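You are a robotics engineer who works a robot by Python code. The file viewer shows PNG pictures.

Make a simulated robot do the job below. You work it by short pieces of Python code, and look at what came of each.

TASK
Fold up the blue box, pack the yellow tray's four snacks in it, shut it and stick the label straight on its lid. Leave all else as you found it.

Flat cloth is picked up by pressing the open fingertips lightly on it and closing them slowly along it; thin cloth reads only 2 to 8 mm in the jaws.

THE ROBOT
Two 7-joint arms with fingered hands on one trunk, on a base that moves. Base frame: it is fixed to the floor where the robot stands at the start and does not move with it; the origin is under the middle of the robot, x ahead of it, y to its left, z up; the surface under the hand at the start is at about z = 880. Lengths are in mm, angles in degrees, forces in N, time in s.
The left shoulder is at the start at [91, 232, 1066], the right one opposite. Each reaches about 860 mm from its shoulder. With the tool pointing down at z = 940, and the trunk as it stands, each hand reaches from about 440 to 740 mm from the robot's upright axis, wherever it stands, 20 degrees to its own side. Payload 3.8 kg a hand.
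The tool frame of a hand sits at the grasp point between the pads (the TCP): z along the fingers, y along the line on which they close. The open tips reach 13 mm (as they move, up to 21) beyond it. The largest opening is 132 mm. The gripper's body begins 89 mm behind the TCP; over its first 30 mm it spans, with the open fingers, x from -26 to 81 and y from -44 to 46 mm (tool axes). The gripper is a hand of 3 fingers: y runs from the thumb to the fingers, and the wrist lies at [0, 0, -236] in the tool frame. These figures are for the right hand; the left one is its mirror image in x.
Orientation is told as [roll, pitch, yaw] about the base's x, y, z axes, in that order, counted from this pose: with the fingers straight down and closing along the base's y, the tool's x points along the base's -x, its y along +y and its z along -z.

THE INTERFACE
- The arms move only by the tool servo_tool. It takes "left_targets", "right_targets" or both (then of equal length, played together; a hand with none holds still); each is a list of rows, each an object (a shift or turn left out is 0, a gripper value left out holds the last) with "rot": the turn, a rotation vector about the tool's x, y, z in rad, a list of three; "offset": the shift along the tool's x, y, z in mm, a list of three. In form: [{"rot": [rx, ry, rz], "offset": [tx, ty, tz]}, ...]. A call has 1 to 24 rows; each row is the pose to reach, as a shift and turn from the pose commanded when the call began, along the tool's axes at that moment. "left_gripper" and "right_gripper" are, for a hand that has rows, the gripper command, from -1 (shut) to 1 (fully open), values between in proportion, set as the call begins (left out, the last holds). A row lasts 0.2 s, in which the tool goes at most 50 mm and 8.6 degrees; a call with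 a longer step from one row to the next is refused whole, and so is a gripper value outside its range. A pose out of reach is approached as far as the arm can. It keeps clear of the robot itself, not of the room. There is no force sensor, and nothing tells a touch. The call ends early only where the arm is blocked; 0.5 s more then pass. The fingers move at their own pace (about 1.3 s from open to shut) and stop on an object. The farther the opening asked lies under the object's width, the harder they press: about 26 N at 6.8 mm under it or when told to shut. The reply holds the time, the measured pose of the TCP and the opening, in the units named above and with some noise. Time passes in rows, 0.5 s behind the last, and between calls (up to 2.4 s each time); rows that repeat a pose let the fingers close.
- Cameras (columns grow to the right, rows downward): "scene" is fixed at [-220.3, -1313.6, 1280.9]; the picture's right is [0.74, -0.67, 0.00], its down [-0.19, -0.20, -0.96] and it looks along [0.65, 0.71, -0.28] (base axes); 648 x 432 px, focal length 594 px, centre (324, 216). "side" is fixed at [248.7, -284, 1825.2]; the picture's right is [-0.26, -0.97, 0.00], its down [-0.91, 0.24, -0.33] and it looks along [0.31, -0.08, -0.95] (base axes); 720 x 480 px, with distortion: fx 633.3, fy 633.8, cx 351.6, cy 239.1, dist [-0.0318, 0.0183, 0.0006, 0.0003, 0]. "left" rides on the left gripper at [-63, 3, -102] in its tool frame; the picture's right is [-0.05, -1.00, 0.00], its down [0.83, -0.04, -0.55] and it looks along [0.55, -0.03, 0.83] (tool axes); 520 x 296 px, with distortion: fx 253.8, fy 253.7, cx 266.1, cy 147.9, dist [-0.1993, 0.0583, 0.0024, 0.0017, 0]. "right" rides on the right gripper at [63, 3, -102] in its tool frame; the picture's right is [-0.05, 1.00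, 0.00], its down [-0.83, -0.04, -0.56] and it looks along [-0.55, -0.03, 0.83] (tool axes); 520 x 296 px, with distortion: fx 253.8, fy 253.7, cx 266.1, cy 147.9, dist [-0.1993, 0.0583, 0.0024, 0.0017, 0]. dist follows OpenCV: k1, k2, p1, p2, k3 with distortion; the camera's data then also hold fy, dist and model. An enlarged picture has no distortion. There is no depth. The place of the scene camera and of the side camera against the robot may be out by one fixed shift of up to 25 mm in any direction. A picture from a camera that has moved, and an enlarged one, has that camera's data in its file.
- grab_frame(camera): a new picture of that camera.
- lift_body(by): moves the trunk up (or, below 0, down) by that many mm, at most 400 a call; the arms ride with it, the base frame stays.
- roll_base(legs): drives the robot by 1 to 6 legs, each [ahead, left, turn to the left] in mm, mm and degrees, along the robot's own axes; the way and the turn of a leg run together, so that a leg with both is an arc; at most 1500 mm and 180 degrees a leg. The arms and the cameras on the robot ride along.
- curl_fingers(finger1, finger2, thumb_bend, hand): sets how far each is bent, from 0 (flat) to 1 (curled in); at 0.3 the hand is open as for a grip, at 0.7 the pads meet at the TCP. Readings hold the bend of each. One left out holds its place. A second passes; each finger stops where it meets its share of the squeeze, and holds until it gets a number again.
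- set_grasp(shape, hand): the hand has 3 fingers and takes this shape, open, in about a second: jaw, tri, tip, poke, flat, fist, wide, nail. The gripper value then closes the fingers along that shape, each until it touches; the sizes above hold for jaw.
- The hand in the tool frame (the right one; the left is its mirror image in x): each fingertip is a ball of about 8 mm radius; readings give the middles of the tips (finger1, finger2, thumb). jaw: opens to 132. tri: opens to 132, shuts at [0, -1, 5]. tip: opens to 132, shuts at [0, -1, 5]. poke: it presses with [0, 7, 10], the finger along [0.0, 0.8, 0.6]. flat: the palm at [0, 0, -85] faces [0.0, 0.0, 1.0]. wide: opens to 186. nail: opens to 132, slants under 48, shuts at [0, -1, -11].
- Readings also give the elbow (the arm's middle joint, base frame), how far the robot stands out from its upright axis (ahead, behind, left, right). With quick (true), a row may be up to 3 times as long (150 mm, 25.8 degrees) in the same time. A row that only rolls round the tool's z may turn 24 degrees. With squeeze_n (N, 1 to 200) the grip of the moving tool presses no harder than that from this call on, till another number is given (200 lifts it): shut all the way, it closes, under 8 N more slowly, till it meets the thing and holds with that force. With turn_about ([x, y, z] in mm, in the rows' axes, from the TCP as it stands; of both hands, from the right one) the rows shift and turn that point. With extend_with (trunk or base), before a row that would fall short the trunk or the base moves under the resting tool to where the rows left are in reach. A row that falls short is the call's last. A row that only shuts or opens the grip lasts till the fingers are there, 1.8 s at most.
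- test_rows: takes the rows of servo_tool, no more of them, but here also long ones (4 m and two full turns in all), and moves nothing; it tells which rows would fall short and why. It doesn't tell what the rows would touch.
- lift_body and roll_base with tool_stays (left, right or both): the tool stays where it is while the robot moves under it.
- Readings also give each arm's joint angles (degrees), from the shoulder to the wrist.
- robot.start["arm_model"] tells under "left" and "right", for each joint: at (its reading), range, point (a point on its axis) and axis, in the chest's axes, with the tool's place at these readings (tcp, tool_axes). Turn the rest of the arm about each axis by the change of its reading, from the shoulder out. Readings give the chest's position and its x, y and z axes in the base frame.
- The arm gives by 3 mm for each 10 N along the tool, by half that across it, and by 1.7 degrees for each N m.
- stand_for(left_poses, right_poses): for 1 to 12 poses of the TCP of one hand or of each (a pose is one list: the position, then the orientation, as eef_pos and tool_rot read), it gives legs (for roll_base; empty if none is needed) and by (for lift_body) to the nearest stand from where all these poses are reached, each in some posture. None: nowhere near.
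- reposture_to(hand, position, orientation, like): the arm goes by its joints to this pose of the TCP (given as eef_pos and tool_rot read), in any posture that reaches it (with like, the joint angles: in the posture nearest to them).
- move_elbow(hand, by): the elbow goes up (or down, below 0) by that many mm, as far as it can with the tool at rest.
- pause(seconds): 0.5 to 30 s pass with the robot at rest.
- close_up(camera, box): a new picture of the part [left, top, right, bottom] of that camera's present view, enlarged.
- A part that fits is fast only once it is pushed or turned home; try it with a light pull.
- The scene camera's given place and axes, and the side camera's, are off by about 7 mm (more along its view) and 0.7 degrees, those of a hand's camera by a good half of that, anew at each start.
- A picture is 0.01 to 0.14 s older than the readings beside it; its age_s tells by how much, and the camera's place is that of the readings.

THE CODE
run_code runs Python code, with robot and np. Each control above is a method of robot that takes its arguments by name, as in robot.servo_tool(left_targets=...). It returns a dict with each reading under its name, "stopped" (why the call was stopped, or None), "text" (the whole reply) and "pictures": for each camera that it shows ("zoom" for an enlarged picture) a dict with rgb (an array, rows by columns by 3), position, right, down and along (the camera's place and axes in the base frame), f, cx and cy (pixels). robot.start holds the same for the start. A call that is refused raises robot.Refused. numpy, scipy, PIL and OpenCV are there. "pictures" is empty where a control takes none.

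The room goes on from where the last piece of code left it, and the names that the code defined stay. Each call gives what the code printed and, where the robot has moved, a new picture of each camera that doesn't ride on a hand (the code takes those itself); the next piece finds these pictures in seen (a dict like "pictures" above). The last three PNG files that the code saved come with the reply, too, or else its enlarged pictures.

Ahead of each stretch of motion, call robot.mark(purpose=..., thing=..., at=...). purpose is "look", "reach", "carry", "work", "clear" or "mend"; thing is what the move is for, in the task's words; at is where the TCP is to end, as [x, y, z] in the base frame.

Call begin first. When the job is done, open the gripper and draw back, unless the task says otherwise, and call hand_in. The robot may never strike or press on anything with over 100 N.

Request:
begin()

```text
The code runs in /workdir/runs/start0.
t: 0.0
left_eef_pos: [369.8, -49.0, 1060.7]
left_tool_rot: [-0.2, -0.1, 0.1]
left_grip_width: 131.9
left_shape: jaw
left_bend: [0.3, 0.3, 0.3]
left_fingertips: [[-11.5, 73.6, 5.0], [11.7, 74.3, 5.6], [0.3, -74.5, 4.5]]
left_joint angles: [148.6, 39.5, -72.2, 96.3, -56.9, 98.0, 3.9]
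left_elbow: [362.5, 243.6, 1243.3]
right_eef_pos: [276.6, -425.4, 1084.6]
right_tool_rot: [0.1, 0.0, 0.0]
right_grip_width: 131.8
right_shape: jaw
right_bend: [0.3, 0.3, 0.3]
right_fingertips: [[12.2, 74.0, 4.8], [-12.2, 74.7, 5.1], [0.8, -75.1, 4.2]]
right_joint angles: [87.6, 141.2, -33.1, 115.8, -45.1, 104.7, 107.8]
right_elbow: [0.4, -491.7, 1225.9]
trunk travel left (down, up): [-350.0, 132.0]
robot x, y, heading: [1.0, -3.6, -0.2]
stands out: [456.0, 280.0, 310.0, 567.0]
chest position: [46.6, -0.8, 1049.2]
chest axes: [[0.874, 0.0, -0.4859], [0.0, 1.0, 0.0], [0.4859, 0.0, 0.874]]
at 0 s; pictures: scene, side
```

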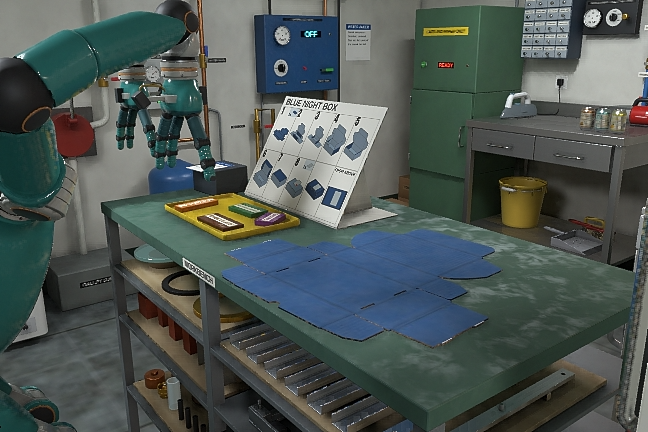

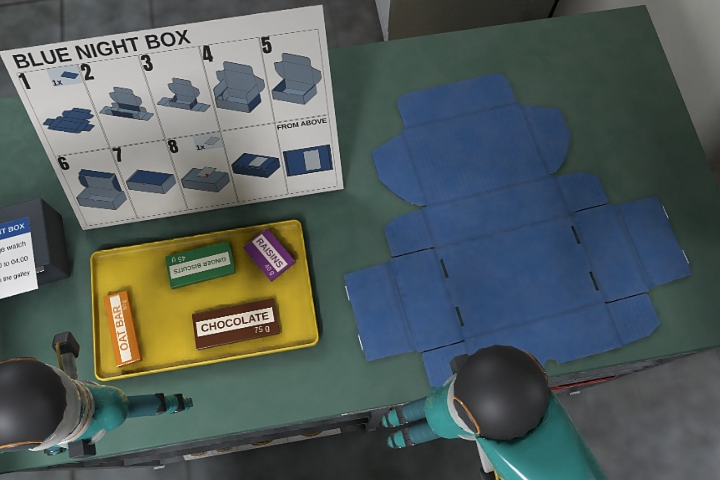

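```python
print(robot.start.keys())
print({k:(v if k not in('pictures','text') else None) for k,v in robot.start.items()})
from PIL import Image
def save(p,name):
    Image.fromarray(np.asarray(p['rgb']).astype(np.uint8)).save(name)
r=robot.close_up(camera='side',box=[0,0,360,240]); save(r['pictures']['zoom'],'a.png')
print({k:v for k,v in r['pictures']['zoom'].items() if k!='rgb'}, r['pictures']['zoom']['rgb'].shape)
r=robot.close_up(camera='side',box=[330,50,720,400]); save(r['pictures']['zoom'],'b.png')
r=robot.close_up(camera='scene',box=[210,80,410,240]); save(r['pictures']['zoom'],'c.png')
```

```text
dict_keys(['stopped', 'text', 't', 'left_eef_pos', 'left_tool_rot', 'left_grip_width', 'left_shape', 'left_bend', 'left_fingertips', 'left_joint angles', 'left_elbow', 'right_eef_pos', 'right_tool_rot', 'right_grip_width', 'right_shape', 'right_bend', 'right_fingertips', 'right_joint angles', 'right_elbow', 'trunk travel left (down, up)', 'robot x, y, heading', 'stands out', 'chest position', 'chest axes', 'pictures', 'arm_model'])
{'stopped': None, 'text': None, 't': 0.0, 'left_eef_pos': [369.8, -49.0, 1060.7], 'left_tool_rot': [-0.2, -0.1, 0.1], 'left_grip_width': 131.9, 'left_shape': 'jaw', 'left_bend': [0.3, 0.3, 0.3], 'left_fingertips': [[-11.5, 73.6, 5.0], [11.7, 74.3, 5.6], [0.3, -74.5, 4.5]], 'left_joint angles': [148.6, 39.5, -72.2, 96.3, -56.9, 98.0, 3.9], 'left_elbow': [362.5, 243.6, 1243.3], 'right_eef_pos': [276.6, -425.4, 1084.6], 'right_tool_rot': [0.1, 0.0, 0.0], 'right_grip_width': 131.8, 'right_shape': 'jaw', 'right_bend': [0.3, 0.3, 0.3], 'right_fingertips': [[12.2, 74.0, 4.8], [-12.2, 74.7, 5.1], [0.8, -75.1, 4.2]], 'right_joint angles': [87.6, 141.2, -33.1, 115.8, -45.1, 104.7, 107.8], 'right_elbow': [0.4, -491.7, 1225.9], 'trunk travel left (down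, up)': [-350.0, 132.0], 'robot x, y, heading': [1.0, -3.6, -0.2], 'stands out': [456.0, 280.0, 310.0, 567.0], 'chest position': [46.6, -0.8, 1049.2], 'chest axes': [[0.874, 0.0, -0.4859], [0.0, 1.0, 0.0], [0.4859, 0.0, 0.874]], 'pictures': None, 'arm_model': {'left': {'at': [148.6, 39.47, -72.18, 96.28, -56.86, 98.0, 3.86], 'range': [[-66.0, 170.0], [-23.0, 147.0], [-147.0, 147.0], [2.0, 144.0], [-164.0, 164.0], [-115.0, 115.0], [-172.0, 172.0]], 'point': [[20.0, 173.9, 0.0], [30.6, 231.7, 36.1], [77.3, 244.2, 119.9], [183.9, 244.3, 321.0], [185.9, 150.8, 355.7], [160.5, -49.1, 374.0], [187.3, -49.2, 325.9]], 'axis': [[0.0, -0.9553, -0.2955], [-0.8535, -0.154, 0.4978], [-0.4822, -0.1288, -0.8666], [0.873, -0.1532, -0.463], [0.1255, 0.988, -0.0904], [0.8719, -0.0664, 0.4852], [-0.4862, 0.0009, 0.8739]], 'slides': [False, False, False, False, False, False, False], 'tcp': [275.4, -49.3, 167.5], 'tool_axes': [[-0.8739, -0.001, -0.4862], [-0.0005, 1.0, -0.0013], [0.4862, -0.0009, -0.8739]]}, 'right': {'at': [87.6, 141.24, -33.12, 115.76, -45.07, 104.68, 107.76], 'range': [[-66.0, 170.0], [-23.0, 147.0], [-147.0, 147.0], [2.0, 144.0], [-164.0, 164.0], [-115.0, 115.0], [-172.0, 172.0]], 'point': [[20.0, -173.9, 0.0], [40.4, -237.1, 18.7], [-13.7, -313.0, 44.5], [-125.5, -491.6, 130.6], [-69.2, -485.0, 212.6], [68.8, -425.2, 348.0], [95.5, -425.3, 299.9]], 'axis': [[0.0, -0.9553, 0.2955], [-0.0419, -0.2953, -0.9545], [-0.5594, -0.7846, 0.2673], [-0.6704, 0.6179, 0.4108], [0.6821, 0.2954, 0.6689], [-0.2668, 0.9522, -0.1484], [0.4857, -0.0001, -0.8741]], 'slides': [False, False, False, False, False, False, False], 'tcp': [183.6, -425.3, 141.4], 'tool_axes': [[-0.8741, -0.0003, -0.4857], [-0.0002, 1.0, -0.0003], [0.4857, -0.0001, -0.8741]]}}}
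{'position': array([ 248.7, -284. , 1825.2]), 'right': array([-0.2577, -0.9662,  0.    ]), 'down': array([-0.9137,  0.2437, -0.3252]), 'along': array([ 0.3142, -0.0838, -0.9456]), 'f': 1251.9, 'cx': 703.3, 'cy': 479.2, 'age_s': 0.04} (482, 720, 3)
at 0 s; pictures: a.png, b.png, c.png
```

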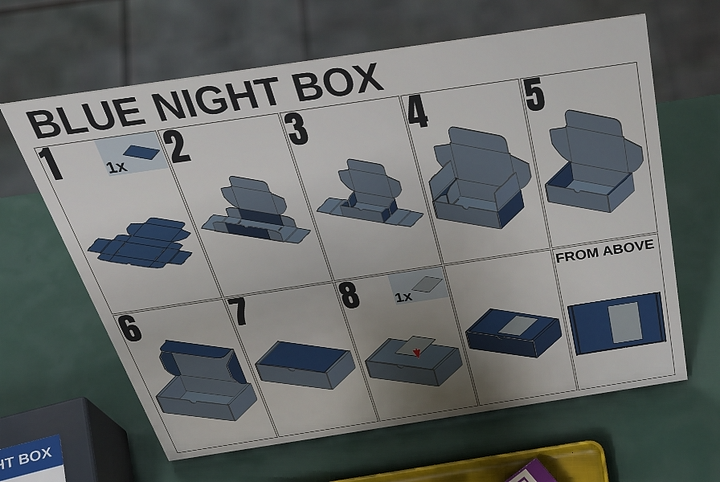

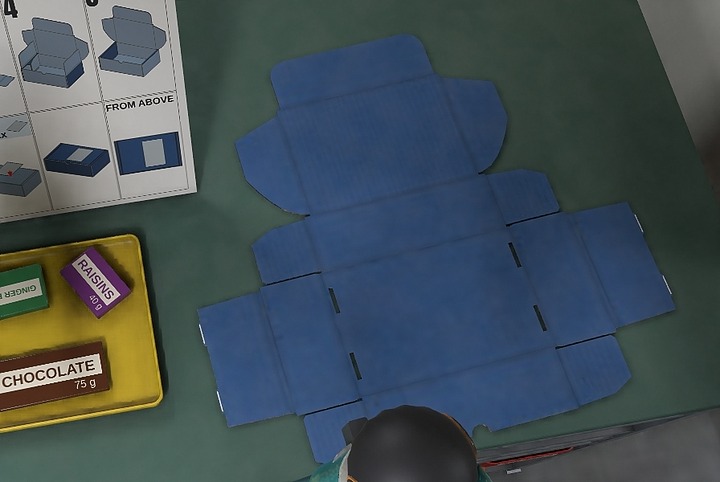

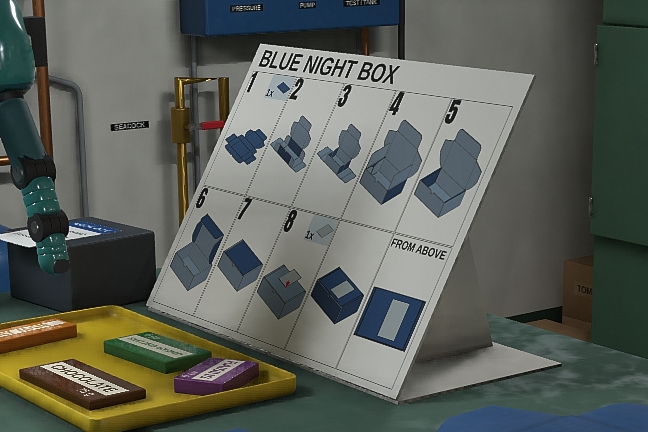

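```python
def zoom(cam,box,name=None):
    r=robot.close_up(camera=cam,box=box); p=r['pictures']['zoom']
    if name: save(p,name)
    return p
zoom('side',[95,60,215,140],'a.png');zoom('side',[205,40,335,126],'b.png');zoom('side',[65,140,185,220],'c.png')
```

```text
at 0 s; pictures: a.png, b.png, c.png
```

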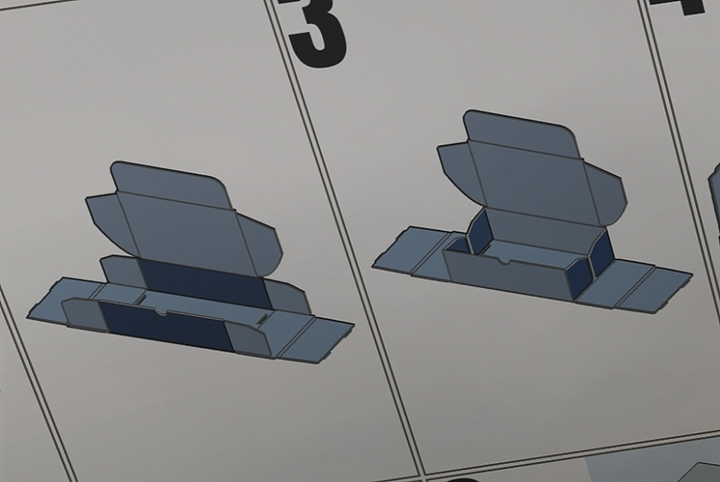

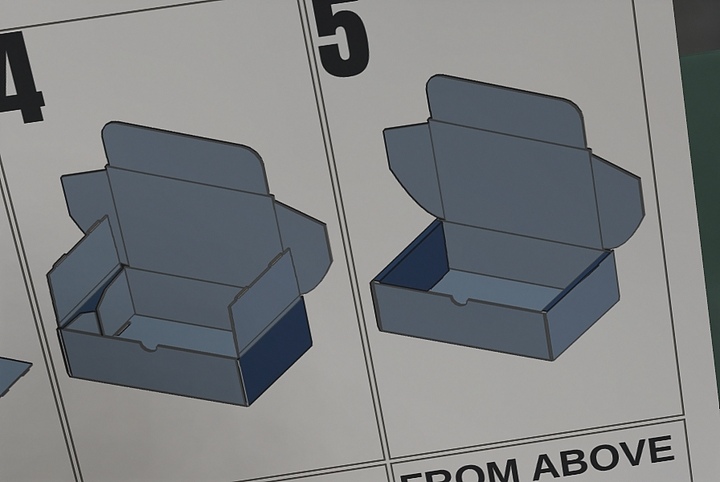

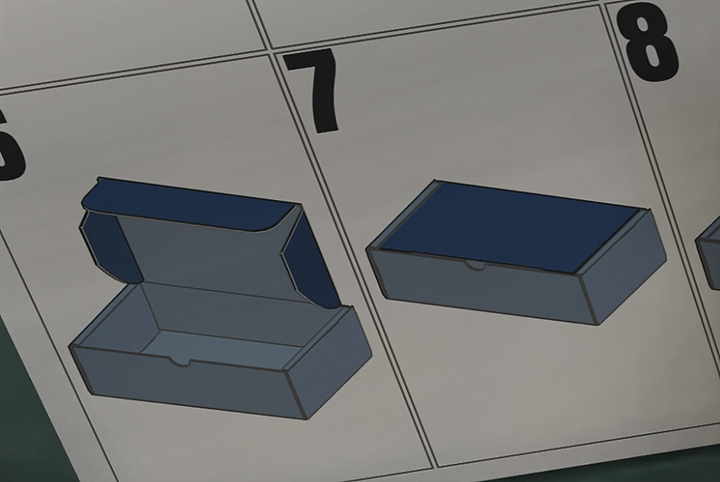

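```python
zoom('side',[175,120,295,200],'a.png');zoom('side',[250,110,350,190],'b.png');zoom('side',[0,190,150,310],'c.png')
```

```text
at 0 s; pictures: a.png, b.png, c.png
```

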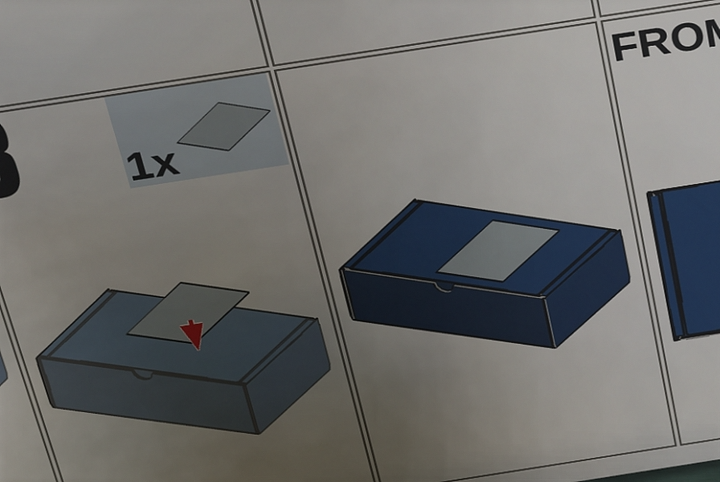

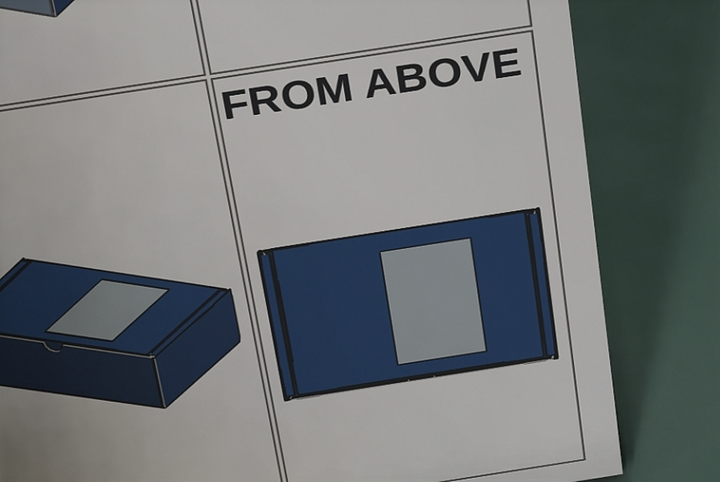

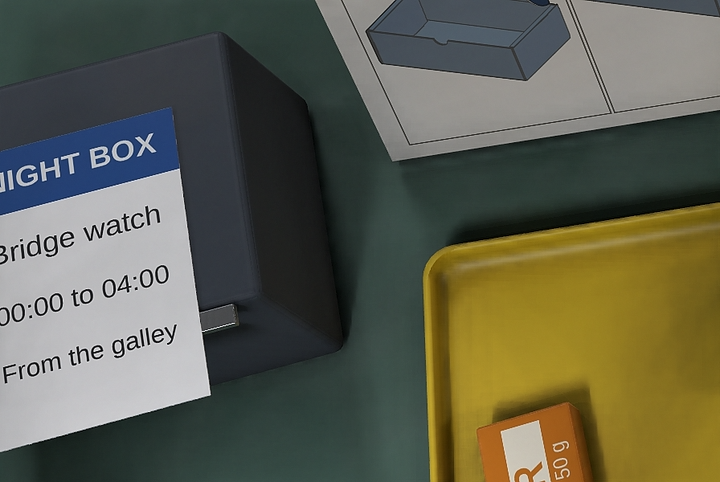

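```python
def grab(cam,name=None):
    r=robot.grab_frame(camera=cam); p=r['pictures'][cam]
    if name: save(p,name)
    return p
grab('left','a.png');grab('right','b.png');zoom('scene',[160,140,280,220],'c.png')
```

```text
at 0 s; pictures: a.png, b.png, c.png
```

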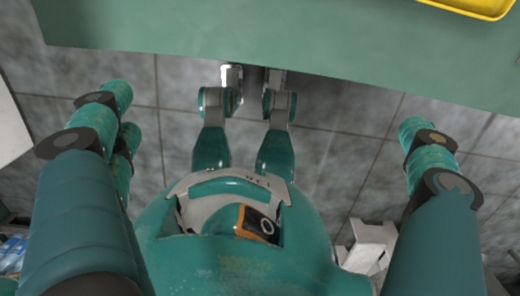

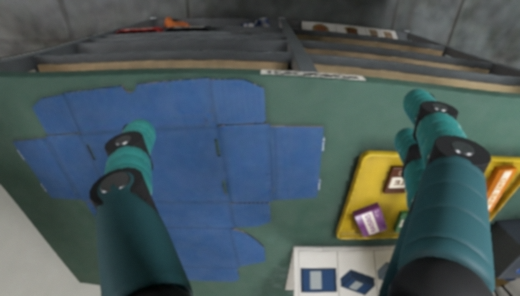

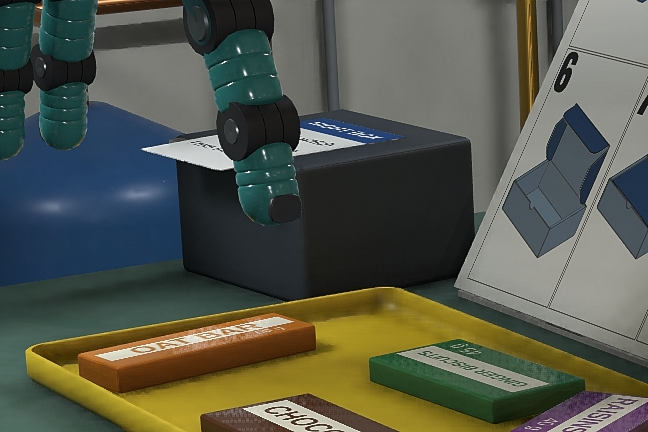

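```python
import cv2
from scipy.spatial.transform import Rotation as Rot
from PIL import ImageDraw
def KD(p):
    f=p['f']; fy=p.get('fy',f)
    K=np.array([[f,0,p['cx']],[0,fy,p['cy']],[0,0,1.]])
    D=np.array(p.get('dist',[0,0,0,0,0]),float)
    return K,D
def Rc(p): return np.array([p['right'],p['down'],p['along']],float)
def ray(p,u,v):
    K,D=KD(p)
    xy=cv2.undistortPointsIter(np.array([[[u,v]]],float),K,D,None,None,(3,100,1e-9))[0,0]
    d=Rc(p).T@np.array([xy[0],xy[1],1.]); return np.array(p['position'],float),d/np.linalg.norm(d)
def hit(p,u,v,z):
    o,d=ray(p,u,v); return o+d*(z-o[2])/d[2]
def proj(p,P):
    K,D=KD(p); P=np.atleast_2d(np.array(P,float))
    Q=(P-np.array(p['position']))@Rc(p).T
    x=Q[:,0]/Q[:,2]; y=Q[:,1]/Q[:,2]; r2=x*x+y*y
    k=1+D[0]*r2+D[1]*r2**2+D[4]*r2**3
    xd=x*k+2*D[2]*x*y+D[3]*(r2+2*x*x); yd=y*k+D[2]*(r2+2*y*y)+2*D[3]*x*y
    return np.stack([K[0,0]*xd+K[0,2],K[1,1]*yd+K[1,2]],1)
def tri(*obs):
    A=np.zeros((3,3));b=np.zeros(3);rs=[]
    for p,u,v in obs:
        o,d=ray(p,u,v);M=np.eye(3)-np.outer(d,d);A+=M;b+=M@o;rs.append((o,M))
    X=np.linalg.solve(A,b)
    return X,[float(np.linalg.norm(M@(X-o))) for o,M in rs]
def ortho(p,x0,x1,y0,y1,z,s=1.0,grid=50,name=None):
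    # up = +x, right = -y
    H=int((x1-x0)*s);W=int((y1-y0)*s)
    vv,uu=np.mgrid[0:H,0:W]
    P=np.stack([x1-vv/s,y1-uu/s,np.full(vv.shape,z,float)],-1).reshape(-1,3)
    uv=proj(p,P).reshape(H,W,2).astype(np.float32)
    im=cv2.remap(np.asarray(p['rgb']).astype(np.uint8),uv[...,0],uv[...,1],cv2.INTER_CUBIC)
    I=Image.fromarray(im);d=ImageDraw.Draw(I)
    if grid:
        for x in range(int(np.ceil(x0/grid))*grid,int(x1)+1,grid):
            v=(x1-x)*s; d.line([0,v,8,v],fill=(255,255,0)); d.text((10,v-5),str(x),fill=(255,255,0))
            for y in range(int(np.ceil(y0/grid))*grid,int(y1)+1,grid):
                u=(y1-y)*s; d.line([u-2,v,u+2,v],fill=(255,255,0)); d.line([u,v-2,u,v+2],fill=(255,255,0))
        for y in range(int(np.ceil(y0/grid))*grid,int(y1)+1,grid):
            u=(y1-y)*s; d.text((u-10,2),str(y),fill=(255,255,0))
    if name: I.save(name)
    return I
side0=grab('side'); scene0=grab('scene'); right0=grab('right'); left0=grab('left')
print({k:v for k,v in side0.items() if k!='rgb'})
print({k:v for k,v in right0.items() if k!='rgb'})
zb=zoom('side',[330,50,720,400])
ortho(zb,250,900,-950,-250,880,1.5,50,'a.png')
ortho(side0,200,950,-1000,350,880,0.9,100,'b.png')
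zs=zoom('scene',[210,200,520,370])
ortho(zs,250,900,-950,-250,880,1.5,50,'c.png')
```

```text
{'position': array([ 248.7, -284. , 1825.2]), 'right': array([-0.2577, -0.9662,  0.    ]), 'down': array([-0.9137,  0.2437, -0.3252]), 'along': array([ 0.3142, -0.0838, -0.9456]), 'f': 633.3, 'cx': 351.6, 'cy': 239.1, 'fy': 633.8, 'dist': array([-0.0318,  0.0183,  0.0006,  0.0003,  0.    ]), 'model': 'radial', 'age_s': 0.04}
{'position': array([ 214.1, -420.7, 1186.2]), 'right': array([5.150e-02, 9.987e-01, 1.000e-04]), 'down': array([ 0.8296, -0.0428,  0.5567]), 'along': array([ 0.5559, -0.0286, -0.8307]), 'f': 253.8, 'cx': 266.1, 'cy': 147.9, 'fy': 253.7, 'dist': array([-0.1993,  0.0583,  0.0024,  0.0017,  0.    ]), 'model': 'radial', 'age_s': 0.041}
at 0 s; pictures: a.png, b.png, c.png
```

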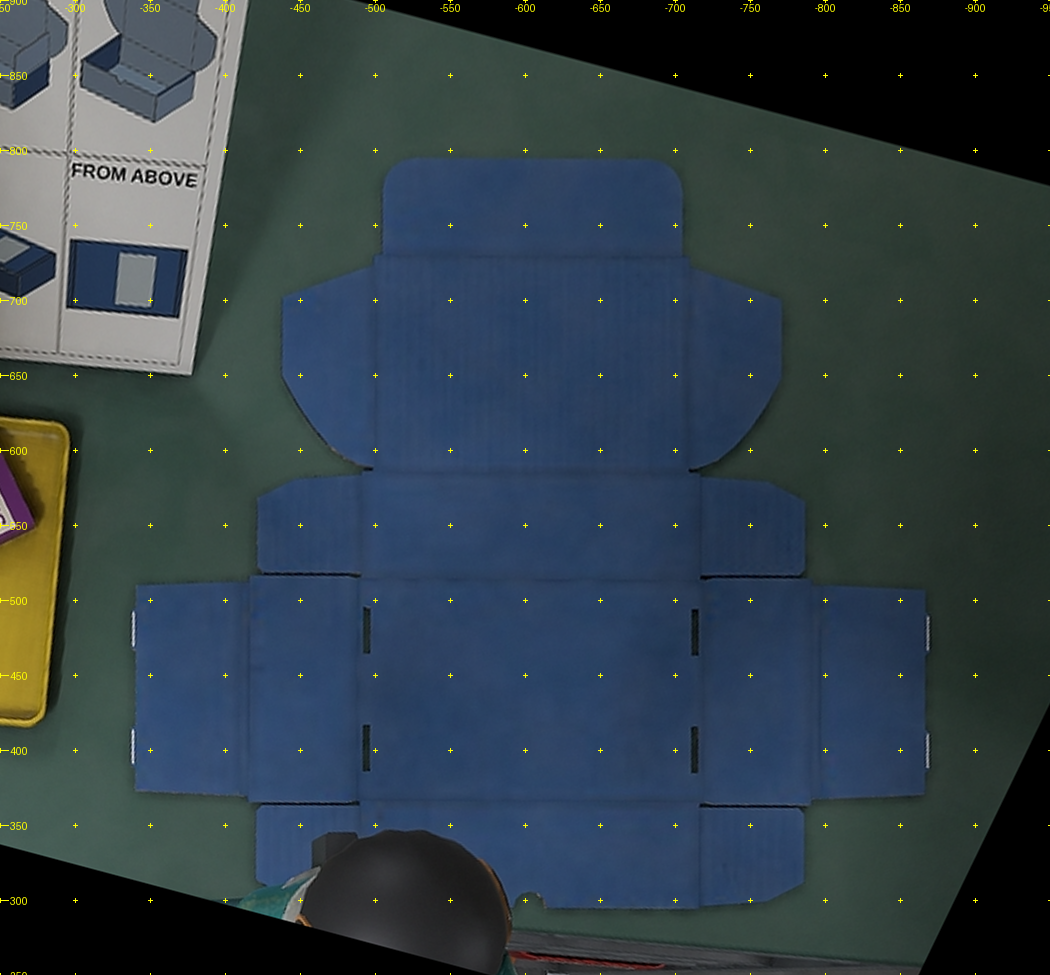

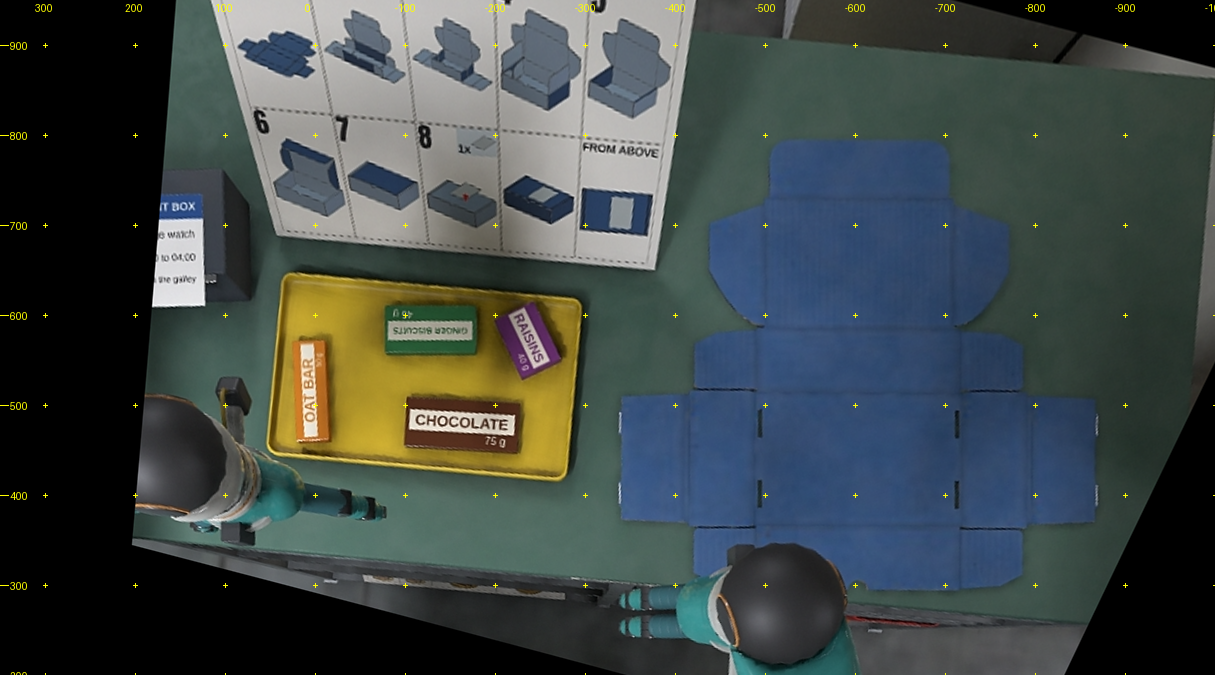

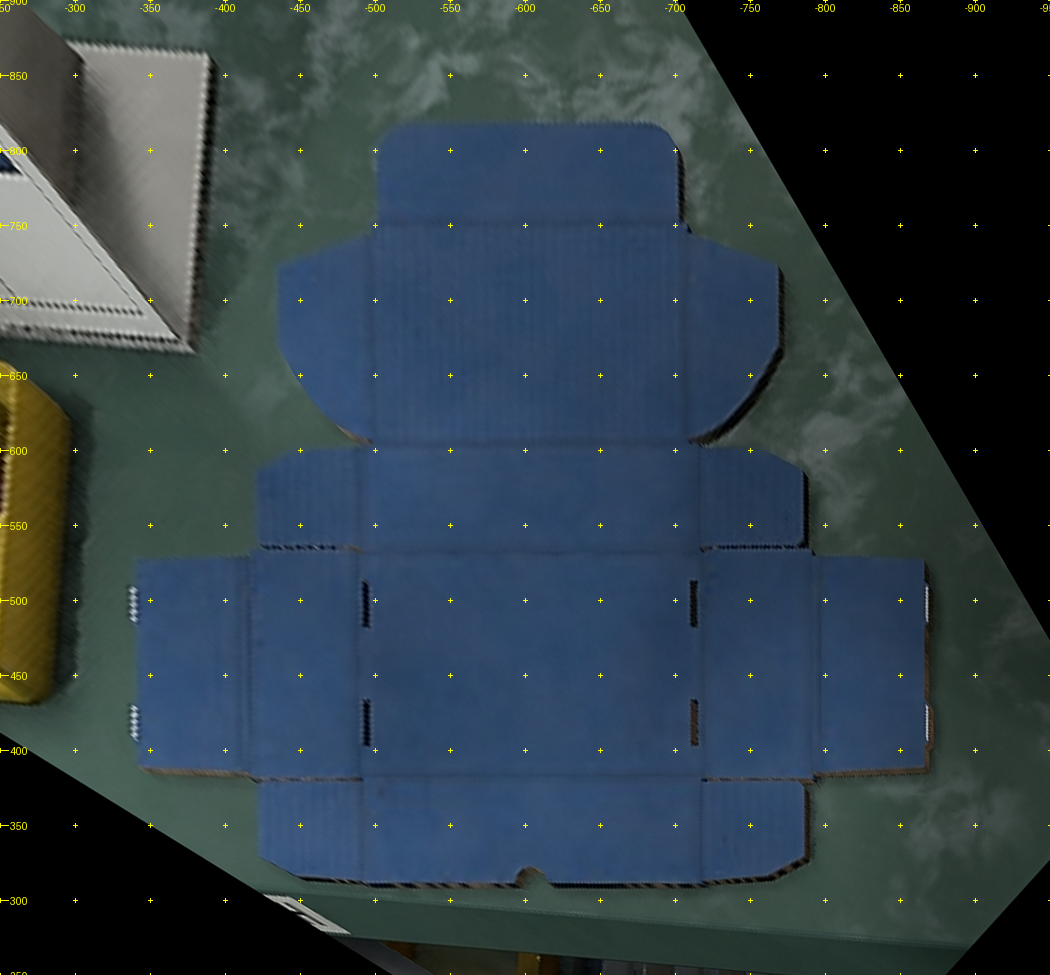

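```python
zr=zoom('right',[0,50,340,296],'b.png')
ortho(zr,250,900,-950,-250,880,1.5,50,'a.png')
zoom('scene',[215,225,400,350],'c.png')
```

```text
at 0 s; pictures: b.png, a.png, c.png
```

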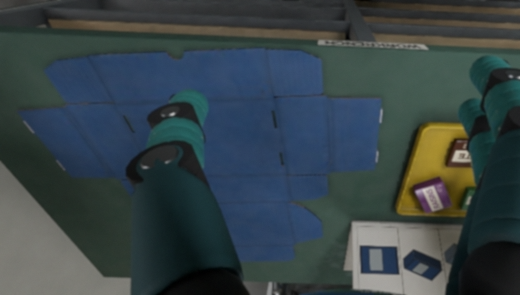

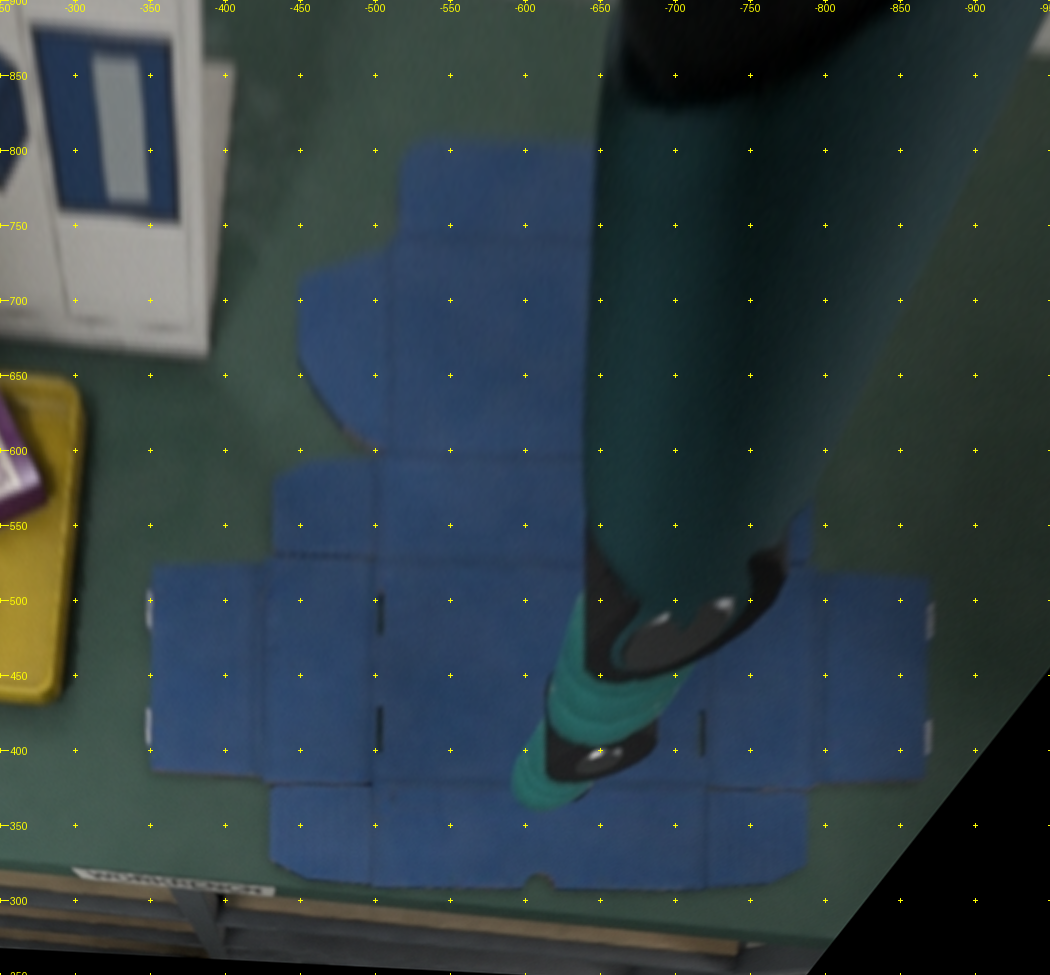

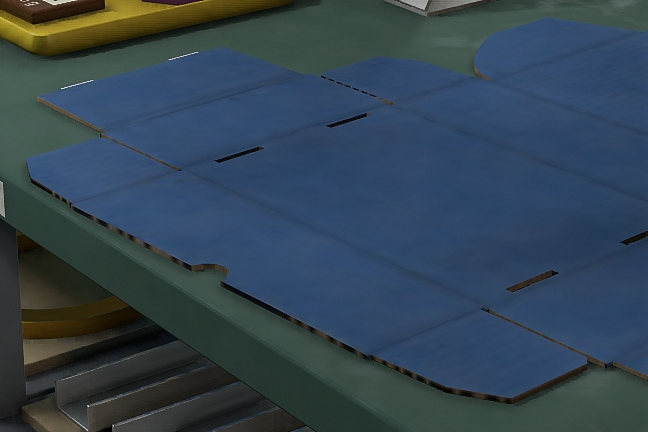

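```python
zoom('scene',[330,270,450,350],'a.png');zoom('scene',[400,225,520,335],'b.png');zoom('scene',[215,230,335,310],'c.png')
```

```text
at 0 s; pictures: a.png, b.png, c.png
```

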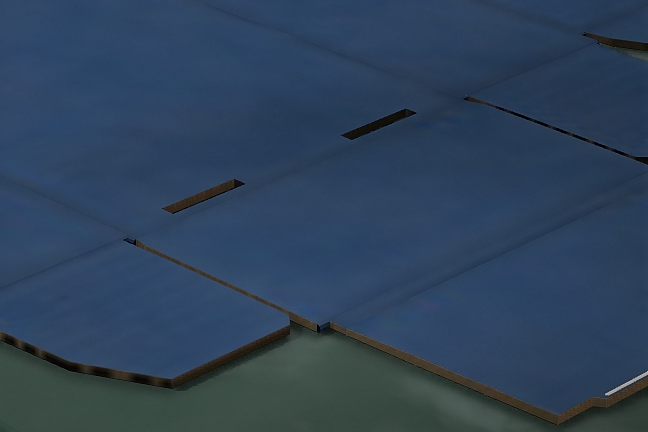

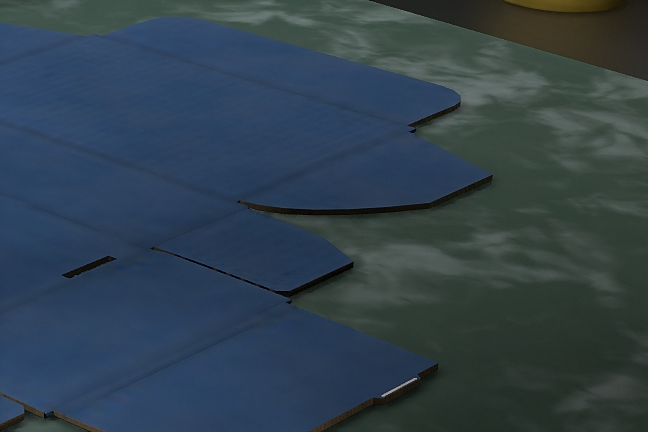

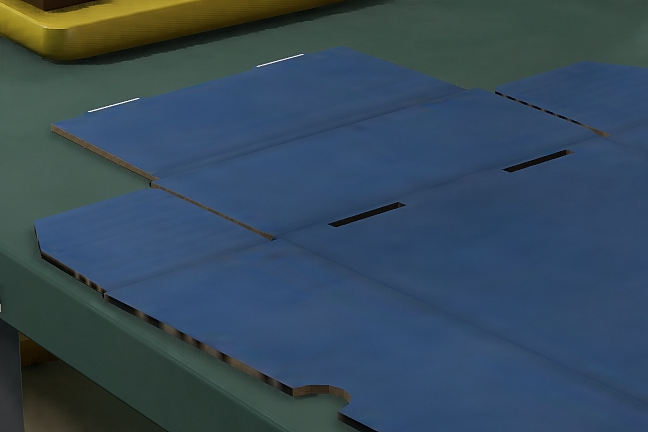

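```python
zoom('scene',[140,95,235,185],'a.png');zoom('scene',[185,140,230,185],'b.png');zoom('scene',[105,60,215,170],'c.png')
print([m for m in dir(robot) if not m.startswith('_')])
print(robot.start['text'])
```

```text
['Refused', 'start']
t: 0.0
left_eef_pos: [369.8, -49.0, 1060.7]
left_tool_rot: [-0.2, -0.1, 0.1]
left_grip_width: 131.9
left_shape: jaw
left_bend: [0.3, 0.3, 0.3]
left_fingertips: [[-11.5, 73.6, 5.0], [11.7, 74.3, 5.6], [0.3, -74.5, 4.5]]
left_joint angles: [148.6, 39.5, -72.2, 96.3, -56.9, 98.0, 3.9]
left_elbow: [362.5, 243.6, 1243.3]
right_eef_pos: [276.6, -425.4, 1084.6]
right_tool_rot: [0.1, 0.0, 0.0]
right_grip_width: 131.8
right_shape: jaw
right_bend: [0.3, 0.3, 0.3]
right_fingertips: [[12.2, 74.0, 4.8], [-12.2, 74.7, 5.1], [0.8, -75.1, 4.2]]
right_joint angles: [87.6, 141.2, -33.1, 115.8, -45.1, 104.7, 107.8]
right_elbow: [0.4, -491.7, 1225.9]
trunk travel left (down, up): [-350.0, 132.0]
robot x, y, heading: [1.0, -3.6, -0.2]
stands out: [456.0, 280.0, 310.0, 567.0]
chest position: [46.6, -0.8, 1049.2]
chest axes: [[0.874, 0.0, -0.4859], [0.0, 1.0, 0.0], [0.4859, 0.0, 0.874]]
at 0 s; pictures: a.png, b.png, c.png
```

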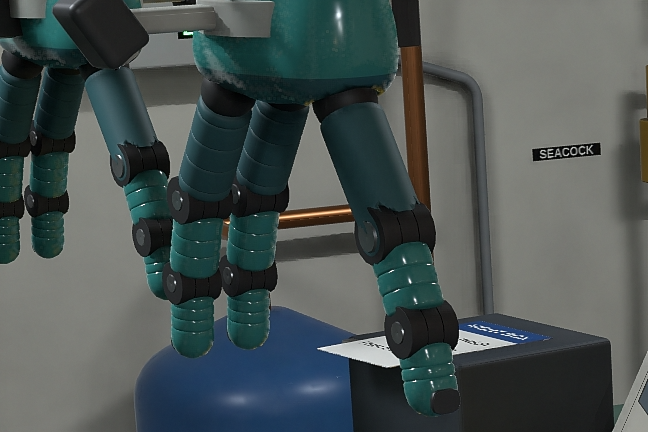

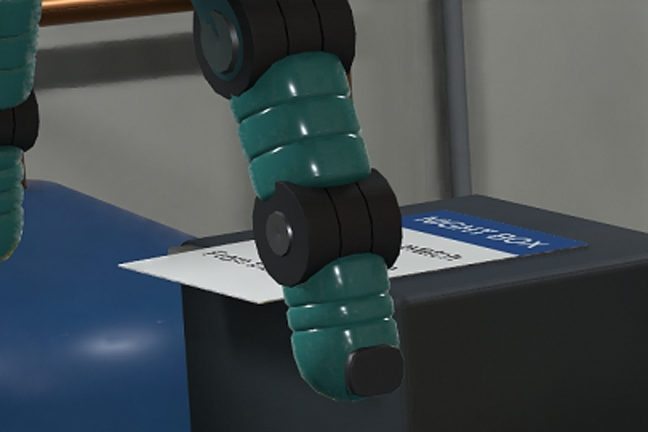

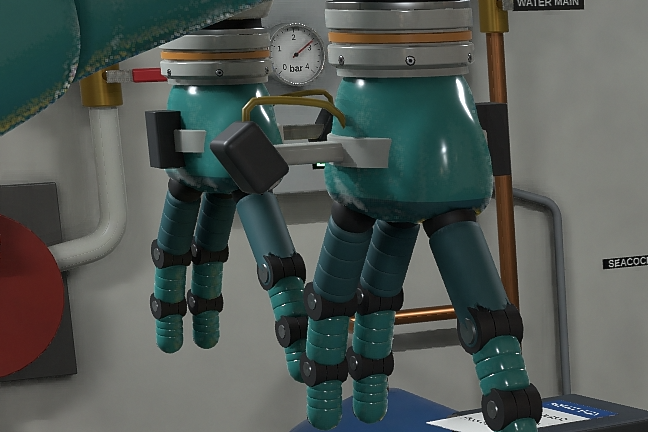

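```python
zoom('side',[375,390,465,460],'a.png');zoom('side',[110,370,210,440],'b.png');zoom('left',[380,100,480,200],'c.png')
```

```text
at 0 s; pictures: a.png, b.png, c.png
```

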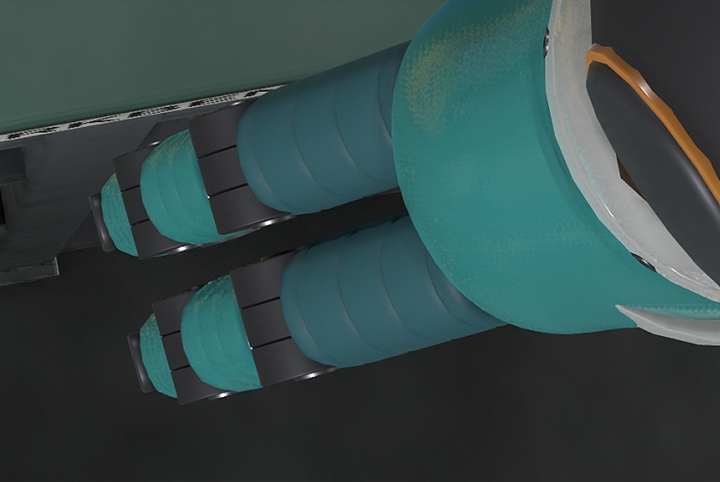

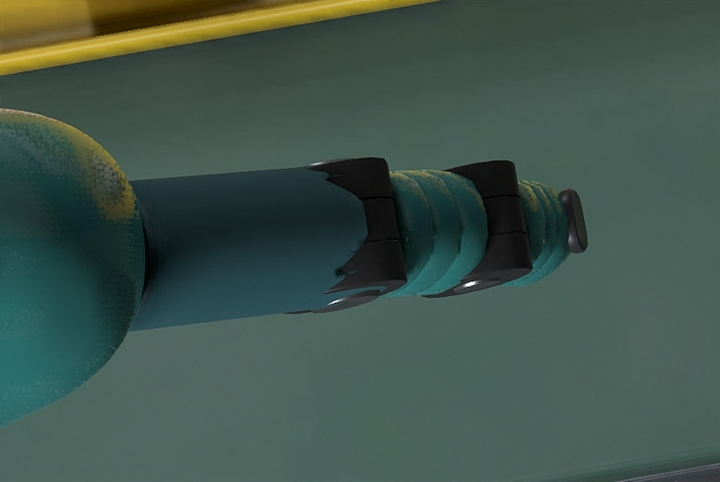

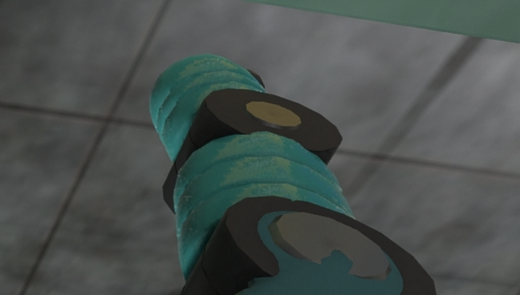

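```python
def mosaic(cam,x0,x1,y0,y1,z,s,tile=120,name=None,grid=10,fix=None):
    p0=grab(cam)
    H=int((x1-x0)*s);W=int((y1-y0)*s)
    vv,uu=np.mgrid[0:H,0:W]
    P=np.stack([x1-vv/s,y1-uu/s,np.full(vv.shape,z,float)],-1).reshape(-1,3)
    uv=proj(fix(p0) if fix else p0,P)
    h,w=p0['rgb'].shape[:2]
    u0,v0=np.maximum(uv.min(0)-2,0);u1,v1=np.minimum(uv.max(0)+2,[w,h])
    out=np.zeros((H*W,3),np.uint8); th=tile*h/w
    for a in np.arange(u0,u1,tile-8):
        for b in np.arange(v0,v1,th-8):
            a_=min(a,w-tile);b_=min(b,h-th)
            m=(uv[:,0]>=a_+2)&(uv[:,0]<=a_+tile-2)&(uv[:,1]>=b_+2)&(uv[:,1]<=b_+th-2)
            if not m.any(): continue
            p=zoom(cam,[int(a_),int(b_),int(a_+tile),int(b_+th)])
            q=proj(fix(p) if fix else p,P).reshape(H,W,2).astype(np.float32)
            im=cv2.remap(np.asarray(p['rgb']).astype(np.uint8),q[...,0],q[...,1],cv2.INTER_CUBIC).reshape(-1,3)
            out[m]=im[m]
    return out.reshape(H,W,3)
M0=mosaic('side',280,810,-890,-320,883,3.0,tile=150)
def show(M,x1,y1,s,xa,xb,ya,yb,name,g=1.6,k=1,grid=10):
    sub=M[int((x1-xb)*s):int((x1-xa)*s),int((y1-yb)*s):int((y1-ya)*s)]
    I=Image.fromarray(np.clip(sub*g,0,255).astype(np.uint8)); I=I.resize((int(I.width*k),int(I.height*k)),Image.BICUBIC); d=ImageDraw.Draw(I); s2=s*k
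    for x in range(int(np.ceil(xa/grid))*grid,int(xb)+1,grid):
        v=(xb-x)*s2; d.text((2,v-5),str(x),fill=(255,255,0))
        for y in range(int(np.ceil(ya/grid))*grid,int(yb)+1,grid):
            d.point([(yb-y)*s2,v],fill=(255,255,0))
    for y in range(int(np.ceil(ya/grid))*grid,int(yb)+1,grid):
        d.text(((yb-y)*s2-10,2),str(y),fill=(255,255,0))
    I.save(name)
show(M0,810,-320,3,350,610,-530,-320,'a.png',k=1.4)
show(M0,810,-320,3,280,540,-890,-680,'b.png',k=1.4)
show(M0,810,-320,3,560,810,-800,-410,'c.png',k=1.0,grid=20)
```

```text
at 0 s; pictures: a.png, b.png, c.png
```

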